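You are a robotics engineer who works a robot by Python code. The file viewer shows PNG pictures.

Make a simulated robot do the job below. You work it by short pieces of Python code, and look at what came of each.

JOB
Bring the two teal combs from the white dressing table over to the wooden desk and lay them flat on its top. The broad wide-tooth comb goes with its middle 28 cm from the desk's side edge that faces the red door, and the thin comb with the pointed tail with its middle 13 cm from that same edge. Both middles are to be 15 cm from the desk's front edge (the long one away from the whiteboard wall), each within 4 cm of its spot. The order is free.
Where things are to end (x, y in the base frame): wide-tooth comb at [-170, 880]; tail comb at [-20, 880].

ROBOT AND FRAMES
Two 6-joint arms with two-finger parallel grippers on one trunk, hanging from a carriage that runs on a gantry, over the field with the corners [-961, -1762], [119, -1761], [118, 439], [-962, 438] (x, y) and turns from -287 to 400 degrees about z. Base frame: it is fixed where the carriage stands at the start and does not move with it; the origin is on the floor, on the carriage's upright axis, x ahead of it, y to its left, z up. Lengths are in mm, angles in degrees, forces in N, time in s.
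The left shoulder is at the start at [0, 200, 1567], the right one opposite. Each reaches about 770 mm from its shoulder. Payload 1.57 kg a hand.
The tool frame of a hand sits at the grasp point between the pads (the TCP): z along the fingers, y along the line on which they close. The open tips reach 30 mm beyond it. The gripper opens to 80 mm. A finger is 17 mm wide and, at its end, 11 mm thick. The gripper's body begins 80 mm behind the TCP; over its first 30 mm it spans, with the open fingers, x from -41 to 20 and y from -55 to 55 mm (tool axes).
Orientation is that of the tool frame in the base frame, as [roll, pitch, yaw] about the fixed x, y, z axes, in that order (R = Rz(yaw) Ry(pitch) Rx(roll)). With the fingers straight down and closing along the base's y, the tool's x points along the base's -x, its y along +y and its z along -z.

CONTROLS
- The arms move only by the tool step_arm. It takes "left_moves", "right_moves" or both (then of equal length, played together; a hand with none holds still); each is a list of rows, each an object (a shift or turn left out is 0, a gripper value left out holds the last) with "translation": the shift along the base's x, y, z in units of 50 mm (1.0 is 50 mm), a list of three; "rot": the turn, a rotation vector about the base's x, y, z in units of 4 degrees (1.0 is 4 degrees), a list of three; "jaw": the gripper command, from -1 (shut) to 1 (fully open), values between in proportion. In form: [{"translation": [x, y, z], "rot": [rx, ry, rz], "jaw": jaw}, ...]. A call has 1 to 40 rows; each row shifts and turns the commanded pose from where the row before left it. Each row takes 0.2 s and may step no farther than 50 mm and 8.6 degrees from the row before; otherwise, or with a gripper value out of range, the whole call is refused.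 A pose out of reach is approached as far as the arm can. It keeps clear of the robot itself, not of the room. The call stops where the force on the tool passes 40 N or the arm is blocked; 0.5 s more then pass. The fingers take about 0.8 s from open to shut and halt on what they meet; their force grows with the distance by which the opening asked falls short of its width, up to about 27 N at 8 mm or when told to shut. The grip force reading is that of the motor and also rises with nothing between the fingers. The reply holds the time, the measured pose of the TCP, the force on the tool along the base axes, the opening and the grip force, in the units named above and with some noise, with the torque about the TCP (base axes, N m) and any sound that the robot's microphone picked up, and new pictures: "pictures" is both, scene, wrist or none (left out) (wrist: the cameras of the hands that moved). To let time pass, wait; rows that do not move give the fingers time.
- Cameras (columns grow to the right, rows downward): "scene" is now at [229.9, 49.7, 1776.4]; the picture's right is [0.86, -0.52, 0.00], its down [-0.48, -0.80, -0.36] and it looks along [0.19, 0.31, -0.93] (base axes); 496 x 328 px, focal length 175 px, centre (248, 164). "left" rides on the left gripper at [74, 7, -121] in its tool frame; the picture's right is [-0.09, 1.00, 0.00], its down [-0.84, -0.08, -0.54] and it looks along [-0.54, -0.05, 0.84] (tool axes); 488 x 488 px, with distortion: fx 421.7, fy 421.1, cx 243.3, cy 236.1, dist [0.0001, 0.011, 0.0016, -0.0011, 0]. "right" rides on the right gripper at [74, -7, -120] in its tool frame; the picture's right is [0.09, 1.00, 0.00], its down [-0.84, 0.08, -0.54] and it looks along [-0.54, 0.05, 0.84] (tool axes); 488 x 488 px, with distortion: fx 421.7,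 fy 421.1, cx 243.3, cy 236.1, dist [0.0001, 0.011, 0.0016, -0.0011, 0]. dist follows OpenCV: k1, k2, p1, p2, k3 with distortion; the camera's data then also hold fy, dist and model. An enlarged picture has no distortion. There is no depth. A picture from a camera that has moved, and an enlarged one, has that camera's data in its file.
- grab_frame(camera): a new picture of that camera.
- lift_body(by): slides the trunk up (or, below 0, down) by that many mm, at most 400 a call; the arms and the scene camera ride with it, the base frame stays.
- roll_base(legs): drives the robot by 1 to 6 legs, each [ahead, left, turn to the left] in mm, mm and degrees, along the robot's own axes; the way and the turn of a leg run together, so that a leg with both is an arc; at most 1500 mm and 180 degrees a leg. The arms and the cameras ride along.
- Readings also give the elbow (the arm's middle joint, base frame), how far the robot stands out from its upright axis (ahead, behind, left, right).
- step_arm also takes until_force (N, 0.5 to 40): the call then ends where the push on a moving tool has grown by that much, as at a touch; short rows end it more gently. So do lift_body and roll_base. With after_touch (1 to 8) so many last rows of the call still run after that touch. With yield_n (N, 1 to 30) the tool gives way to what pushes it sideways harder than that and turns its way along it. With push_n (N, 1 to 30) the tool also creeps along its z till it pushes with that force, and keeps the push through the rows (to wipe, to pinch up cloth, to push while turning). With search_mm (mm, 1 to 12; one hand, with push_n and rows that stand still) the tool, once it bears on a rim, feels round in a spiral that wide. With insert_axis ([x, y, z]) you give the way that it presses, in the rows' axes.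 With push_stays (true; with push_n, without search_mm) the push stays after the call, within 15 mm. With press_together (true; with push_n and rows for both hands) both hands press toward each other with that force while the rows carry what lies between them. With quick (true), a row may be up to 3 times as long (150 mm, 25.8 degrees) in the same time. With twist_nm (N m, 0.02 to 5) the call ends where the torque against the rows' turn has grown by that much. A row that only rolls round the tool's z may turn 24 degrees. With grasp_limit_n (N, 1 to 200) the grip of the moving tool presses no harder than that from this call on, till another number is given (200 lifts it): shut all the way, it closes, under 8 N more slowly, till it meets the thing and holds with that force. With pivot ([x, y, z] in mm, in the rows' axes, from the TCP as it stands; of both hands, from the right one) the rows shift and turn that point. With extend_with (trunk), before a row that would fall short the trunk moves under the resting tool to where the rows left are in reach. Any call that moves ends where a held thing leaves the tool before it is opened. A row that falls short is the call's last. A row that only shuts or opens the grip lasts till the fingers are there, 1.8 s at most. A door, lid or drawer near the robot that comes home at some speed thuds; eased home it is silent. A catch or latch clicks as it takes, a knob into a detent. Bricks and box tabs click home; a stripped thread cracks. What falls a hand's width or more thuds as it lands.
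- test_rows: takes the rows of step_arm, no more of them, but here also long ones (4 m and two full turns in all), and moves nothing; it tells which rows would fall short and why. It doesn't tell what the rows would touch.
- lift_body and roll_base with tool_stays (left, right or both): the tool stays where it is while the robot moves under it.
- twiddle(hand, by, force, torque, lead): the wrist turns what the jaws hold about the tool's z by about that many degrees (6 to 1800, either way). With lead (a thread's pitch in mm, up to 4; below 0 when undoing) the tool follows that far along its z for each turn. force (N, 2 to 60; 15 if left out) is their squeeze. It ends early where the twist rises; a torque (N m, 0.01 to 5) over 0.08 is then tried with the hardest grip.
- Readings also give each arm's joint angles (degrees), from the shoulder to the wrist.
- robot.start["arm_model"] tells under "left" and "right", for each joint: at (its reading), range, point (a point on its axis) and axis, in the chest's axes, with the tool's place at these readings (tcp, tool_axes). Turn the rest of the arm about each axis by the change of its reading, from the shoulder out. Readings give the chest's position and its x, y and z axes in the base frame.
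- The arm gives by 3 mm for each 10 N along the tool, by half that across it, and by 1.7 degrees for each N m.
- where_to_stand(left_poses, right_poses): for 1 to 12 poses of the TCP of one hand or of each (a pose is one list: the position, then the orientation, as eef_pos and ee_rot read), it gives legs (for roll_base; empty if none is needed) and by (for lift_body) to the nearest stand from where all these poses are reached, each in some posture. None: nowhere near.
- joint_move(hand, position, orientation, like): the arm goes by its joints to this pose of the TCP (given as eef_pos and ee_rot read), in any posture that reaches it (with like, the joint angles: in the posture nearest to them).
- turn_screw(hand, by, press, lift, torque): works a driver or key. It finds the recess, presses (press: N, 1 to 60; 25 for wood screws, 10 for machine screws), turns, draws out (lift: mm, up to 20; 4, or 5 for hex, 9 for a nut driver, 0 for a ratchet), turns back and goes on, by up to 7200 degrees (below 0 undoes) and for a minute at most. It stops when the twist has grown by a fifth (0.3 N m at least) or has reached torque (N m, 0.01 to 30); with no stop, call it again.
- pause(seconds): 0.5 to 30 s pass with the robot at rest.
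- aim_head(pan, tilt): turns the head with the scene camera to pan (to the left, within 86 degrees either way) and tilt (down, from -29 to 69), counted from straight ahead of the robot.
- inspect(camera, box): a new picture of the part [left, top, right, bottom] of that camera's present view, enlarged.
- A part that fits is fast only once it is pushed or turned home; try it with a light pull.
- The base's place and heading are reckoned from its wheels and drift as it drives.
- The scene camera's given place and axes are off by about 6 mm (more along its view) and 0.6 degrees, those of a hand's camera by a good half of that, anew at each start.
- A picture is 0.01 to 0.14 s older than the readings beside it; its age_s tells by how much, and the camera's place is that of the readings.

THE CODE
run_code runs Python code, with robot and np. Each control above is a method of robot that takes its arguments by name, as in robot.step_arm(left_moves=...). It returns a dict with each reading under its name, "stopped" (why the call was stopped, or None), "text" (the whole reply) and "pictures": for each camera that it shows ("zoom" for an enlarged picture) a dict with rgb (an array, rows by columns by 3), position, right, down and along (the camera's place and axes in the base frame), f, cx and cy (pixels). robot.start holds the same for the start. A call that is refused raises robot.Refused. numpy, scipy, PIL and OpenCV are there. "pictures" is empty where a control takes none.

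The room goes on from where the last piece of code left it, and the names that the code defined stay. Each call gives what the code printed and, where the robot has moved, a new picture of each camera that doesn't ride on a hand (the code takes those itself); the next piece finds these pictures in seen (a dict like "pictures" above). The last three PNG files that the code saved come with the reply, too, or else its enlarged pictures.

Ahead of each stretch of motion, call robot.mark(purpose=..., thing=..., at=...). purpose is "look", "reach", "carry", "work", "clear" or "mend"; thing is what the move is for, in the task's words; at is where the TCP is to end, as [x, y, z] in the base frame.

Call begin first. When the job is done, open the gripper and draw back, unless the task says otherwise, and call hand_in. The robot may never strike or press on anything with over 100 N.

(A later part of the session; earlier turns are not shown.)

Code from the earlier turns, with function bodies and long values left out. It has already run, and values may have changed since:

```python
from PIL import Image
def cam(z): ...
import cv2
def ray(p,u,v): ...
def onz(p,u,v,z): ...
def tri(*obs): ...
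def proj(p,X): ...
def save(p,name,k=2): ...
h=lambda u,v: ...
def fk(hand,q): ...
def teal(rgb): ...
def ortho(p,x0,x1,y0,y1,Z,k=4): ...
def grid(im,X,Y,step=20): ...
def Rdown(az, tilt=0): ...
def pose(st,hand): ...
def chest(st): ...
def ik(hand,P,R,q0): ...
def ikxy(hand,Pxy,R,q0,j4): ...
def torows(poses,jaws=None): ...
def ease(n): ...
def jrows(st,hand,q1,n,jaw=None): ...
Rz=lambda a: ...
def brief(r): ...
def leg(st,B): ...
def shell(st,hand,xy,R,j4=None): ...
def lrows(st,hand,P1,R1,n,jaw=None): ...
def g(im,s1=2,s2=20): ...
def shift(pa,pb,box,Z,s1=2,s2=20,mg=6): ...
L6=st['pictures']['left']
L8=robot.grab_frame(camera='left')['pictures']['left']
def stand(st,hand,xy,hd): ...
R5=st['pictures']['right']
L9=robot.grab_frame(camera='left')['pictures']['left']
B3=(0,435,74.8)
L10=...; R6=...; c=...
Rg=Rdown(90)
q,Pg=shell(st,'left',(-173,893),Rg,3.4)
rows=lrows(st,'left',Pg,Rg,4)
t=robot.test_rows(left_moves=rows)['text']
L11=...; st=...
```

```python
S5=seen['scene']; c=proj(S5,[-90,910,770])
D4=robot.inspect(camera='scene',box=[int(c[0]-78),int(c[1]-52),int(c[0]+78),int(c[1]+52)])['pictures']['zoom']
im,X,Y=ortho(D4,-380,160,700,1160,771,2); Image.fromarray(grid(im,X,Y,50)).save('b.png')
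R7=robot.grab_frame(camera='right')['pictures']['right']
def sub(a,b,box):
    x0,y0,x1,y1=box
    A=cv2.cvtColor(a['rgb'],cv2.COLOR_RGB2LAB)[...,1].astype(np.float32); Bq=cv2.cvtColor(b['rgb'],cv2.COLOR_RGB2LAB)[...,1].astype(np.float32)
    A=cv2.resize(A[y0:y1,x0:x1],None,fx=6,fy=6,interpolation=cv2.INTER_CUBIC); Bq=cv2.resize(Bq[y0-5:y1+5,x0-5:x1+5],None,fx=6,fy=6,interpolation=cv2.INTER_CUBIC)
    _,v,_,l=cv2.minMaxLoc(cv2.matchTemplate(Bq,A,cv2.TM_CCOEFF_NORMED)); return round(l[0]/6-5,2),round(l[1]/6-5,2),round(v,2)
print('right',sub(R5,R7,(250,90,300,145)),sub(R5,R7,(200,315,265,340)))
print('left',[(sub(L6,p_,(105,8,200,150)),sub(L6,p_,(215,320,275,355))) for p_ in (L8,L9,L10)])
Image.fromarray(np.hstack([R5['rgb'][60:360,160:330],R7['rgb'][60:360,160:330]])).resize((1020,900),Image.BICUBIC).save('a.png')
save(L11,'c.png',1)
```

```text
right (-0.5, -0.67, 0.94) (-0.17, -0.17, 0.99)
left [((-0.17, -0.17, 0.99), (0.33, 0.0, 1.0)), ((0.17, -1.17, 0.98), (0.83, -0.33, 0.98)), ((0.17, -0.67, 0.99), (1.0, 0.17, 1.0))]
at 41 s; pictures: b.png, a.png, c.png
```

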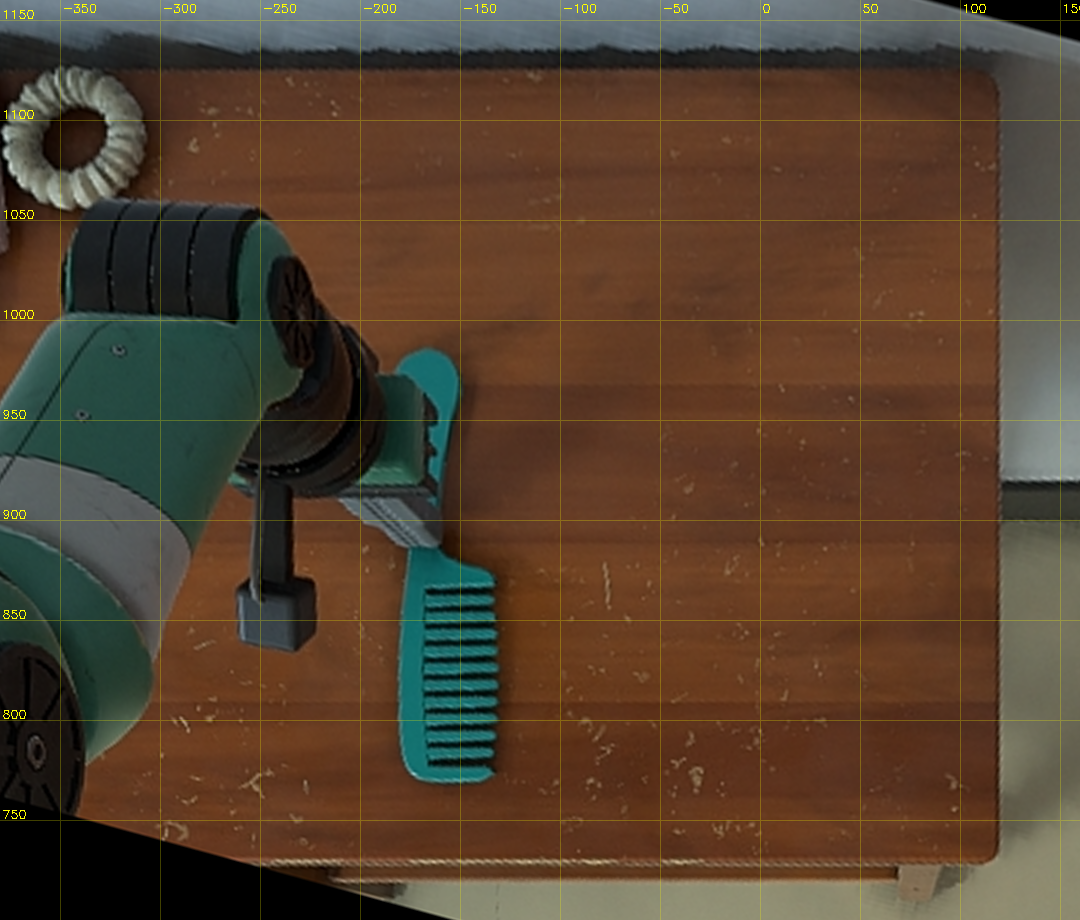

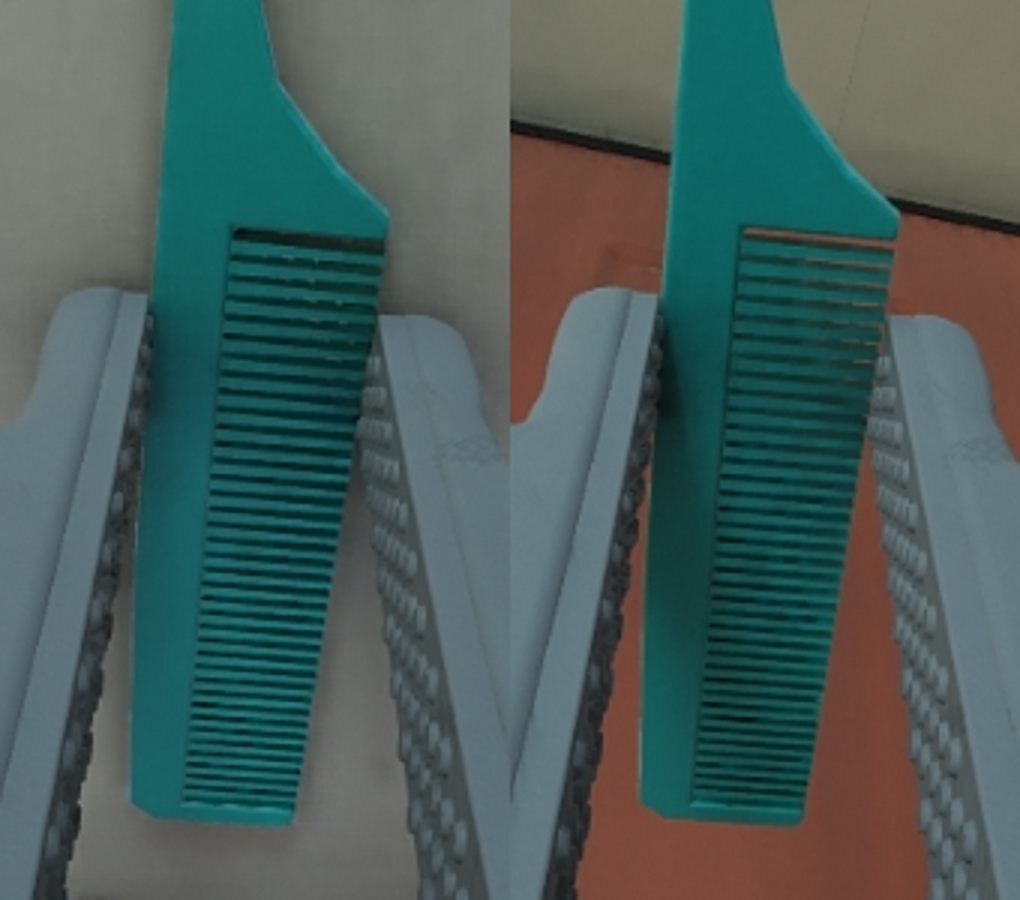

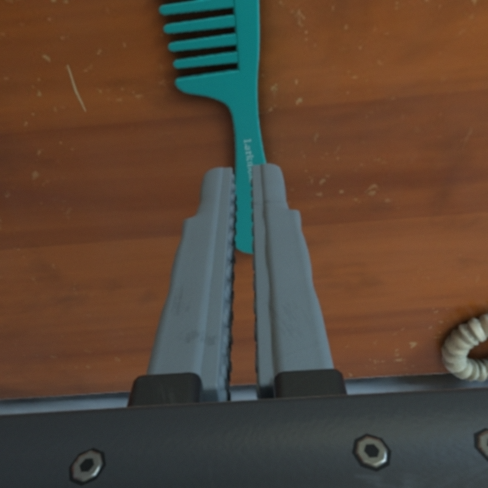

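```python
def sub2(a,b,box,ch=0,k=10):
    x0,y0,x1,y1=box; f=lambda p:cv2.GaussianBlur(p['rgb'][...,ch].astype(np.float32),(0,0),.7)-cv2.GaussianBlur(p['rgb'][...,ch].astype(np.float32),(0,0),3)
    A=cv2.resize(f(a)[y0:y1,x0:x1],None,fx=k,fy=k,interpolation=cv2.INTER_CUBIC); Bq=cv2.resize(f(b)[y0-3:y1+3,x0-3:x1+3],None,fx=k,fy=k,interpolation=cv2.INTER_CUBIC)
    _,v,_,l=cv2.minMaxLoc(cv2.matchTemplate(Bq,A,cv2.TM_CCOEFF_NORMED)); return round(l[0]/k-3,2),round(l[1]/k-3,2),round(v,2)
print('left text',[sub2(L6,p_,(237,203,256,268)) for p_ in (L8,L9,L10)])
print('right teeth 38->41',sub2(R6,R7,(236,130,285,165)),'grasp->41',sub2(R5,R7,(232,215,268,260),1),sub2(R5,R7,(224,300,255,326),1))
R8=robot.inspect(camera='right',box=[185,125,305,245])['pictures']['zoom']; save(R8,'a.png')
P,R=pose(st,'right'); c=proj(S5,P+[-20,0,-28])
z6=robot.inspect(camera='scene',box=[int(c[0]-39),int(c[1]-26),int(c[0]+39),int(c[1]+26)])['pictures']['zoom']; save(z6,'b.png')
az=st['right_ee_rot'][2]+180; hd=st['robot x, y, heading'][2]+90-az
B=stand(st,'right',(-13,902),hd); print(B,leg(st,B))
c0,_=chest(st); lg=leg(st,B); h0=st['robot x, y, heading'][2]
for t in np.linspace(0,1,9):
    b=c0+np.sinc(lg[2]*t/360)*Rz(h0+lg[2]*t/2)@np.array([lg[0]*t,lg[1]*t,0])
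    print(b[:2].round(),[(b+Rz(lg[2]*t)@(pose(st,hn)[0]-c0))[:2].round() for hn in('left','right')])
print(proj(S5,[-550,150,780]))
```

```text
left text [(0.0, 0.0, 1.0), (0.1, 0.0, 0.99), (0.1, 0.0, 0.98)]
right teeth 38->41 (0.0, 0.0, 0.99) grasp->41 (0.2, 0.0, 0.98) (0.4, 0.0, 0.96)
(np.float64(-56.33670094777828), np.float64(277.0816130477815), 158.29999999999998) [-106.08688865615336, 116.89594188660085, 83.69999999999999]
[ -4. 411.] [array([-173.,  892.]), array([622., 437.])]
[-21. 401.] [array([-274.,  843.]), array([590., 540.])]
[-35. 388.] [array([-365.,  777.]), array([540., 635.])]
[-47. 372.] [array([-442.,  694.]), array([474., 720.])]
[-56. 354.] [array([-503.,  600.]), array([393., 791.])]
[-61. 335.] [array([-545.,  496.]), array([301., 846.])]
[-63. 316.] [array([-568.,  385.]), array([200., 884.])]
[-62. 296.] [array([-571.,  273.]), array([ 95., 903.])]
[-56. 277.] [array([-553.,  162.]), array([-13., 902.])]
[ 85.00395039 486.61489027]
at 41 s; pictures: a.png, b.png
```

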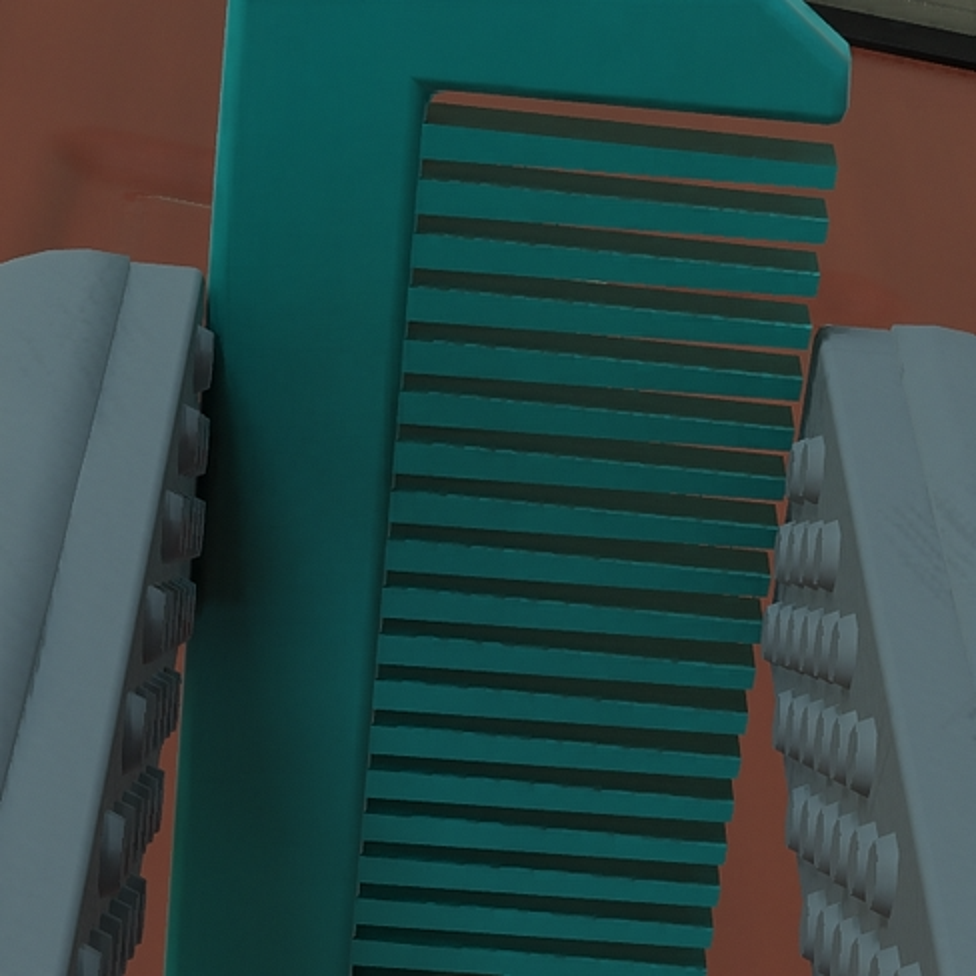

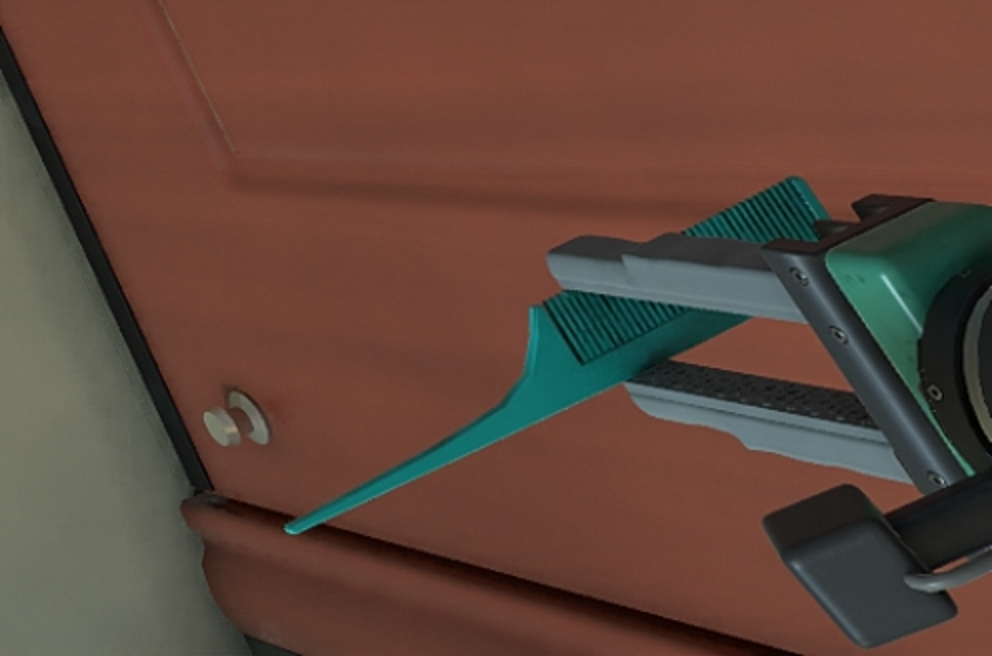

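```python
robot.mark(purpose='clear',thing='wide-tooth comb',at=[-173,892,851])
st=robot.lift_body(by=40); brief(st)
if not st['stopped'] and st['right_width']>24:
    robot.mark(purpose='carry',thing='tail comb',at=[-12,900,801])
    B=stand(st,'right',(-12,900),hd)
    st=robot.roll_base(legs=[leg(st,B)]); brief(st)
    S6=st['pictures']['scene']
    R9=robot.grab_frame(camera='right')['pictures']['right']; save(R9,'a.png',1)
    print(sub2(R7,R9,(232,215,268,260),1))
    c=proj(S6,[-30,900,770]); print(c)
    D5=robot.inspect(camera='scene',box=[int(c[0]-90),int(c[1]-60),min(496,int(c[0]+90)),min(328,int(c[1]+60))])['pictures']['zoom']
    im,X,Y=ortho(D5,-260,160,700,1160,771,2); a=grid(im,X,Y,50)
    im,X,Y=ortho(R9,-260,160,700,1160,771,2); Image.fromarray(np.hstack([a,grid(im,X,Y,50)])).save('b.png')
```

```text
t 42.4 stopped None base [-4.3, 412.5, 74.6] chest [-3.8, 411.5, 1403.4]
  left [-175.4, 892.3, 850.6] [-179.9, 0.1, -90.0] F [-0.6, -0.4, 0.2] w 0.0 g 0.0 q [12.2, 51.4, 0.0, 2.5, 0.0, -53.8, 3.0]
  right [621.6, 435.4, 847.7] [-180.0, 3.0, -173.7] F [0.4, 0.3, -1.1] w 26.8 g 12.2 q [64.6, 49.3, 0.0, 6.7, -0.3, -53.1, 3.9]
t 46.5 stopped None base [-56.3, 278.3, 159.3] chest [-53.6, 278.0, 1404.0]
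  left [-548.4, 154.1, 850.1] [179.9, 0.1, -5.5] F [1.1, -0.1, 0.1] w 0.0 g 0.1 q [12.2, 51.5, 0.0, 2.4, 0.0, -53.7, 3.0]
  right [-20.4, 902.1, 849.2] [-180.0, 3.0, -89.1] F [0.1, 0.3, 0.0] w 26.8 g 12.2 q [64.5, 49.9, 0.0, 5.7, -0.2, -52.7, 4.0]
(0.0, 0.0, 0.97)
[384.19408268 249.99791639]
at 47 s; pictures: scene, a.png, b.png
```

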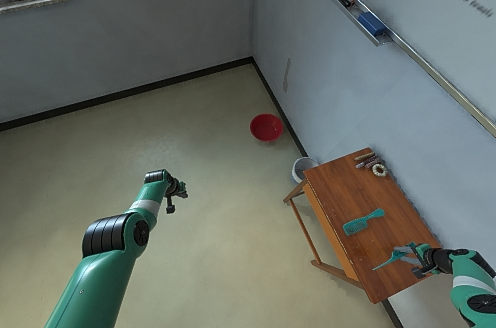

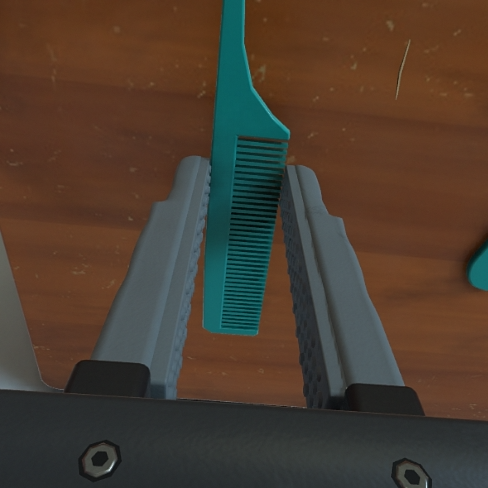

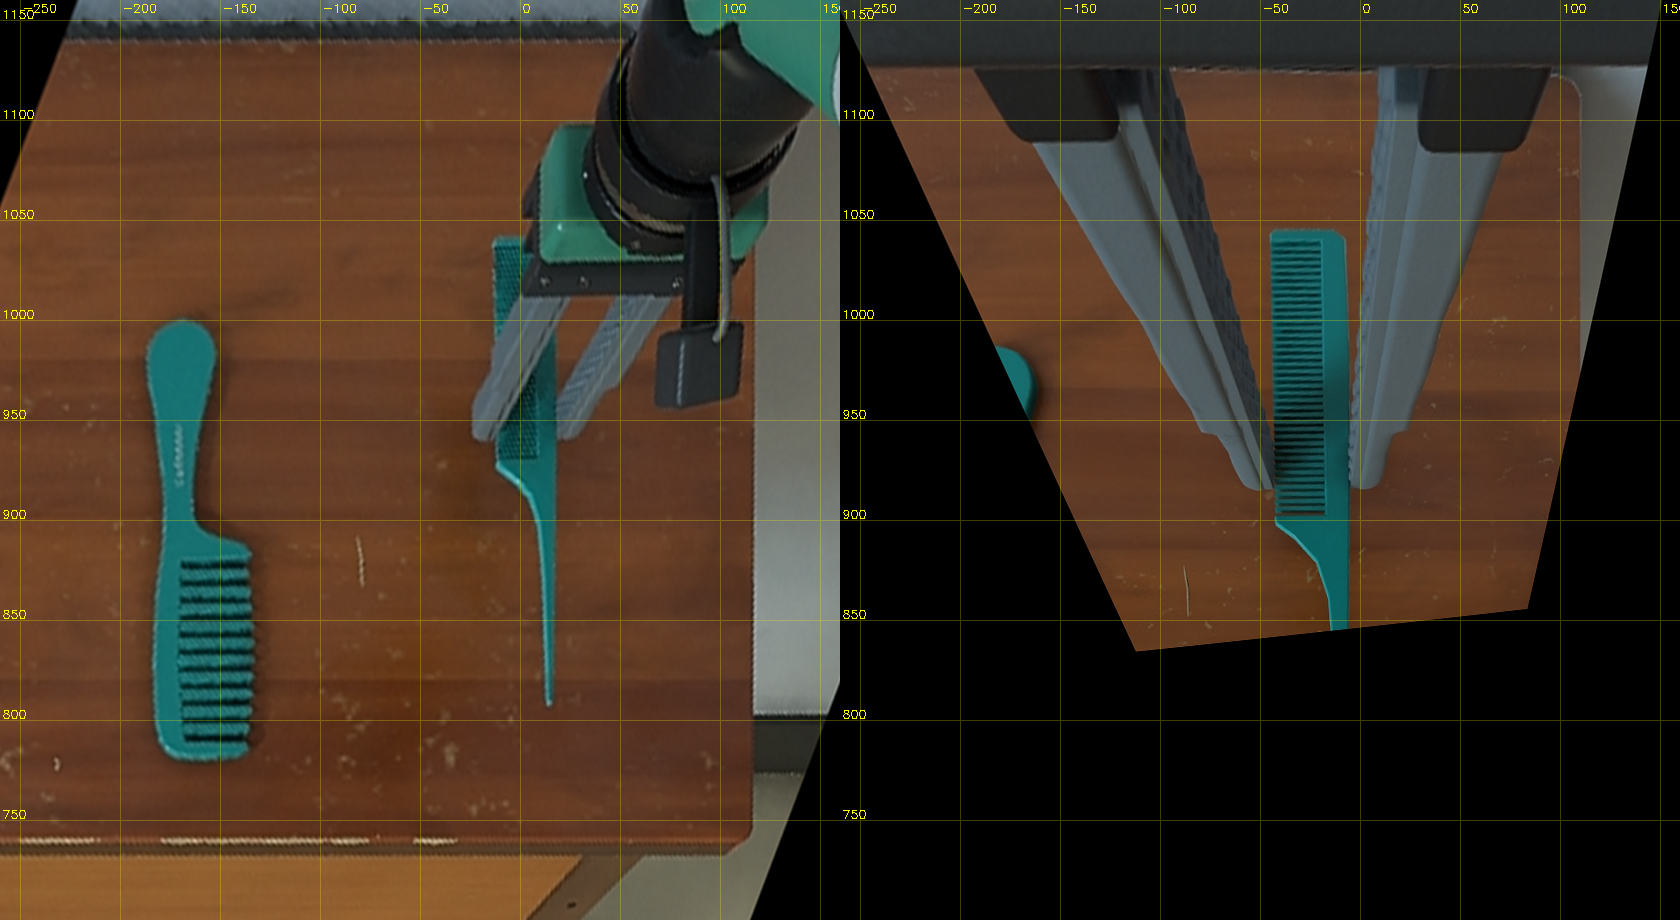

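```python
robot.mark(purpose='carry',thing='tail comb',at=[-20,902,801])
st=robot.lift_body(by=-56,until_force=3); brief(st)
R10=robot.grab_frame(camera='right')['pictures']['right']; save(R10,'a.png')
print(sub2(R7,R10,(232,215,268,260),1))
for Z in (760,765,770,775): print(Z,shift(R9,R10,(-95,-79,848,880),Z),shift(R9,R10,(25,55,860,890),Z))
```

```text
t 50.2 stopped the force on the tool changed by as much as was asked; the commanded pose is now the measured one base [-56.3, 278.3, 159.3] chest [-53.6, 277.7, 1355.4]
  left [-548.2, 153.3, 802.8] [179.9, 0.1, -5.4] F [-0.1, -0.2, -0.7] w 0.0 g 0.1 q [12.1, 51.4, 0.0, 2.3, 0.0, -53.6, 3.1]
  right [-20.5, 902.1, 800.4] [-180.0, 3.0, -89.0] F [-0.1, -0.7, 1.4] w 26.8 g 12.4 q [64.5, 49.8, 0.0, 5.9, -0.3, -52.7, 4.0]
(-0.4, 0.0, 0.97)
760 (0.6, -0.4, 0.98) (-2.6, -1.0, 0.91)
765 (0.0, 0.0, 0.95) (-2.4, -0.6, 0.95)
770 (-0.6, 0.2, 0.8) (-2.0, -0.2, 0.96)
775 (-1.2, 0.6, 0.62) (-1.6, 0.4, 0.96)
at 50 s; pictures: scene, a.png
```

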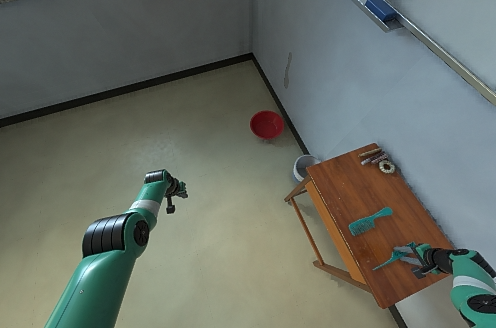

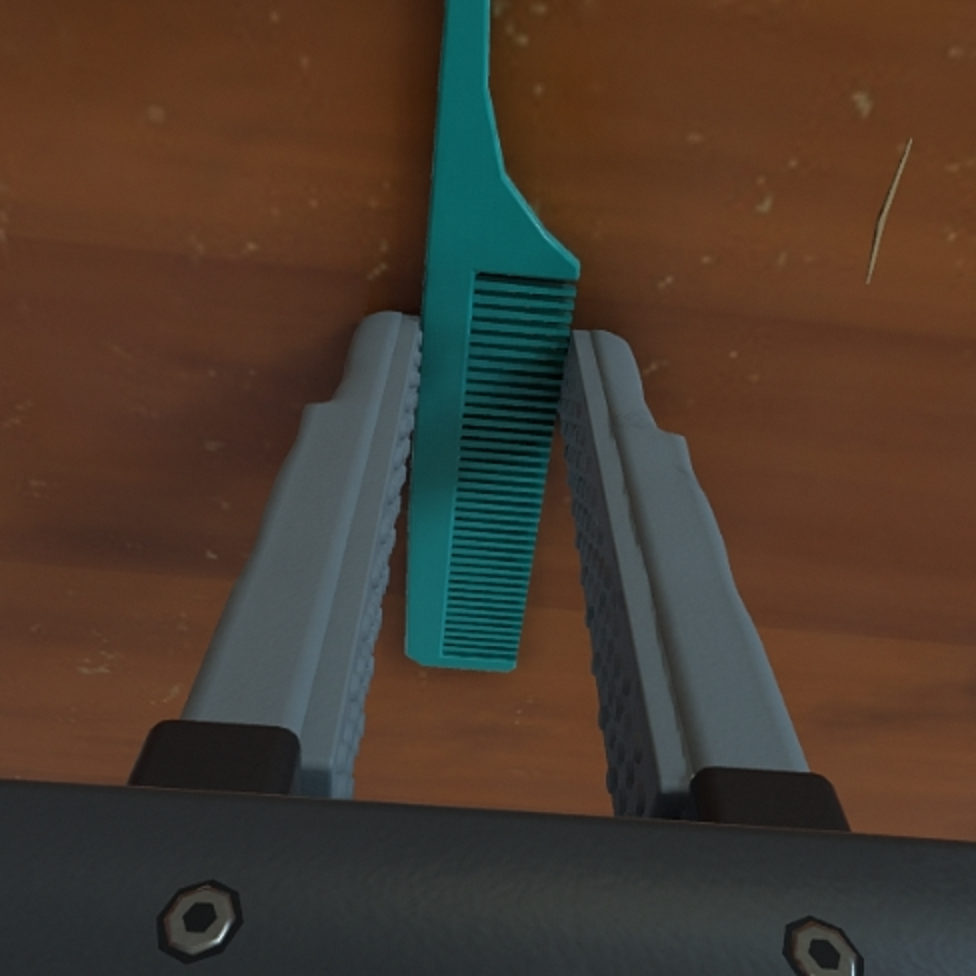

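```python
robot.mark(purpose='clear',thing='tail comb',at=[-20,902,1000])
st=robot.step_arm(left_moves=[{'jaw':1}],right_moves=[{'jaw':1}]); brief(st)
if st['right_width']>45:
    st=robot.lift_body(by=200); brief(st)
S7=robot.grab_frame(camera='scene')['pictures']['scene']
c=proj(S7,[-150,920,770])
D6=robot.inspect(camera='scene',box=[int(c[0]-100),int(c[1]-68),min(496,int(c[0]+100)),min(328,int(c[1]+72))])['pictures']['zoom']
im,X,Y=ortho(D6,-520,180,690,1170,772,1.6); Image.fromarray(grid(im,X,Y,50)).save('b.png')
m=teal(im)&(Y<1020)
for n,mm in (('wide',m&(X<-100)&(X>-230)),('tail',m&(X>-70)&(X<15))): print(n,X[mm].mean(),Y[mm].mean(),cv2.minAreaRect(np.stack([X[mm],Y[mm]],1).astype(np.float32)))
save(robot.grab_frame(camera='right')['pictures']['right'],'a.png',1)
```

```text
t 51.2 stopped None base [-56.3, 278.3, 159.3] chest [-53.5, 277.7, 1355.4]
  left [-548.1, 153.5, 802.7] [179.9, 0.1, -5.4] F [-0.4, 0.6, -0.4] w 80.2 g 0.0 q [12.1, 51.4, 0.0, 2.5, 0.0, -53.7, 3.1]
  right [-20.2, 902.3, 800.3] [-180.0, 3.0, -89.1] F [-0.3, -0.4, -0.1] w 79.7 g 0.1 q [64.5, 49.7, 0.0, 6.1, -0.2, -52.8, 4.0]
t 54.0 stopped None base [-56.3, 278.3, 159.3] chest [-53.6, 277.3, 1555.5]
  left [-547.3, 151.8, 1000.9] [179.9, 0.1, -5.4] F [-0.1, -0.1, 0.6] w 80.2 g 0.1 q [12.2, 51.2, 0.0, 2.8, 0.0, -53.9, 3.0]
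  right [-21.0, 901.7, 1000.6] [-180.0, 3.0, -89.1] F [0.7, 0.1, 1.3] w 79.7 g 0.1 q [64.6, 49.6, 0.0, 6.1, -0.2, -52.8, 3.9]
wide -168.38681035778714 885.7501033523753 ((-161.12442016601562, 888.1455078125), (46.99699401855469, 216.6090545654297), 1.1102442741394043)
tail -13.083534899792674 928.4171273900023 ((-15.0, 892.8125), (214.375, 26.25), 90.0)
at 54 s; pictures: scene, b.png, a.png
```

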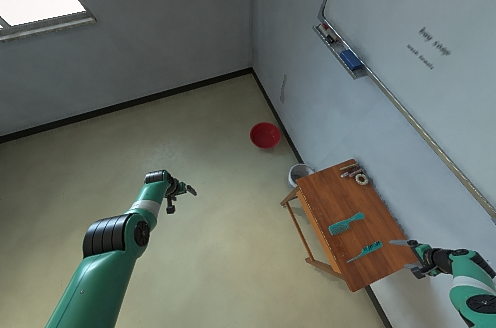

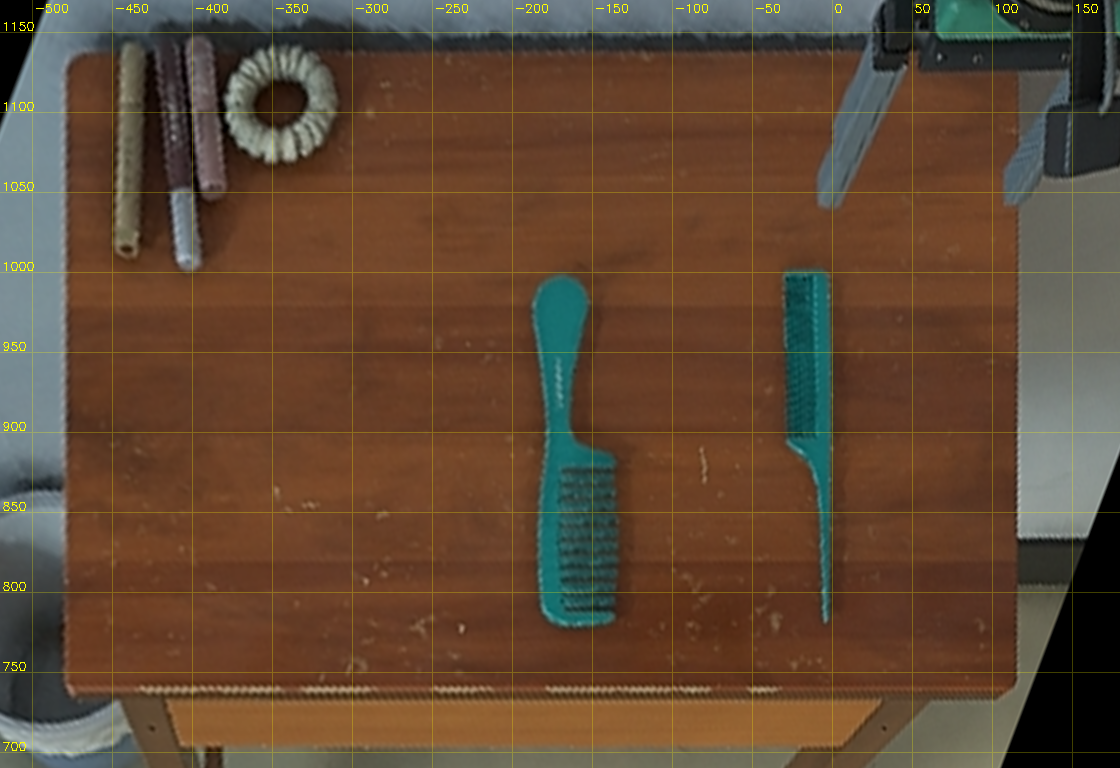

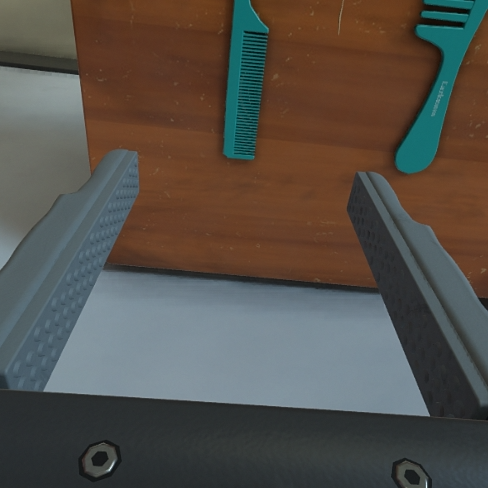

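Request:
hand_in()

```text
Handed in.
```

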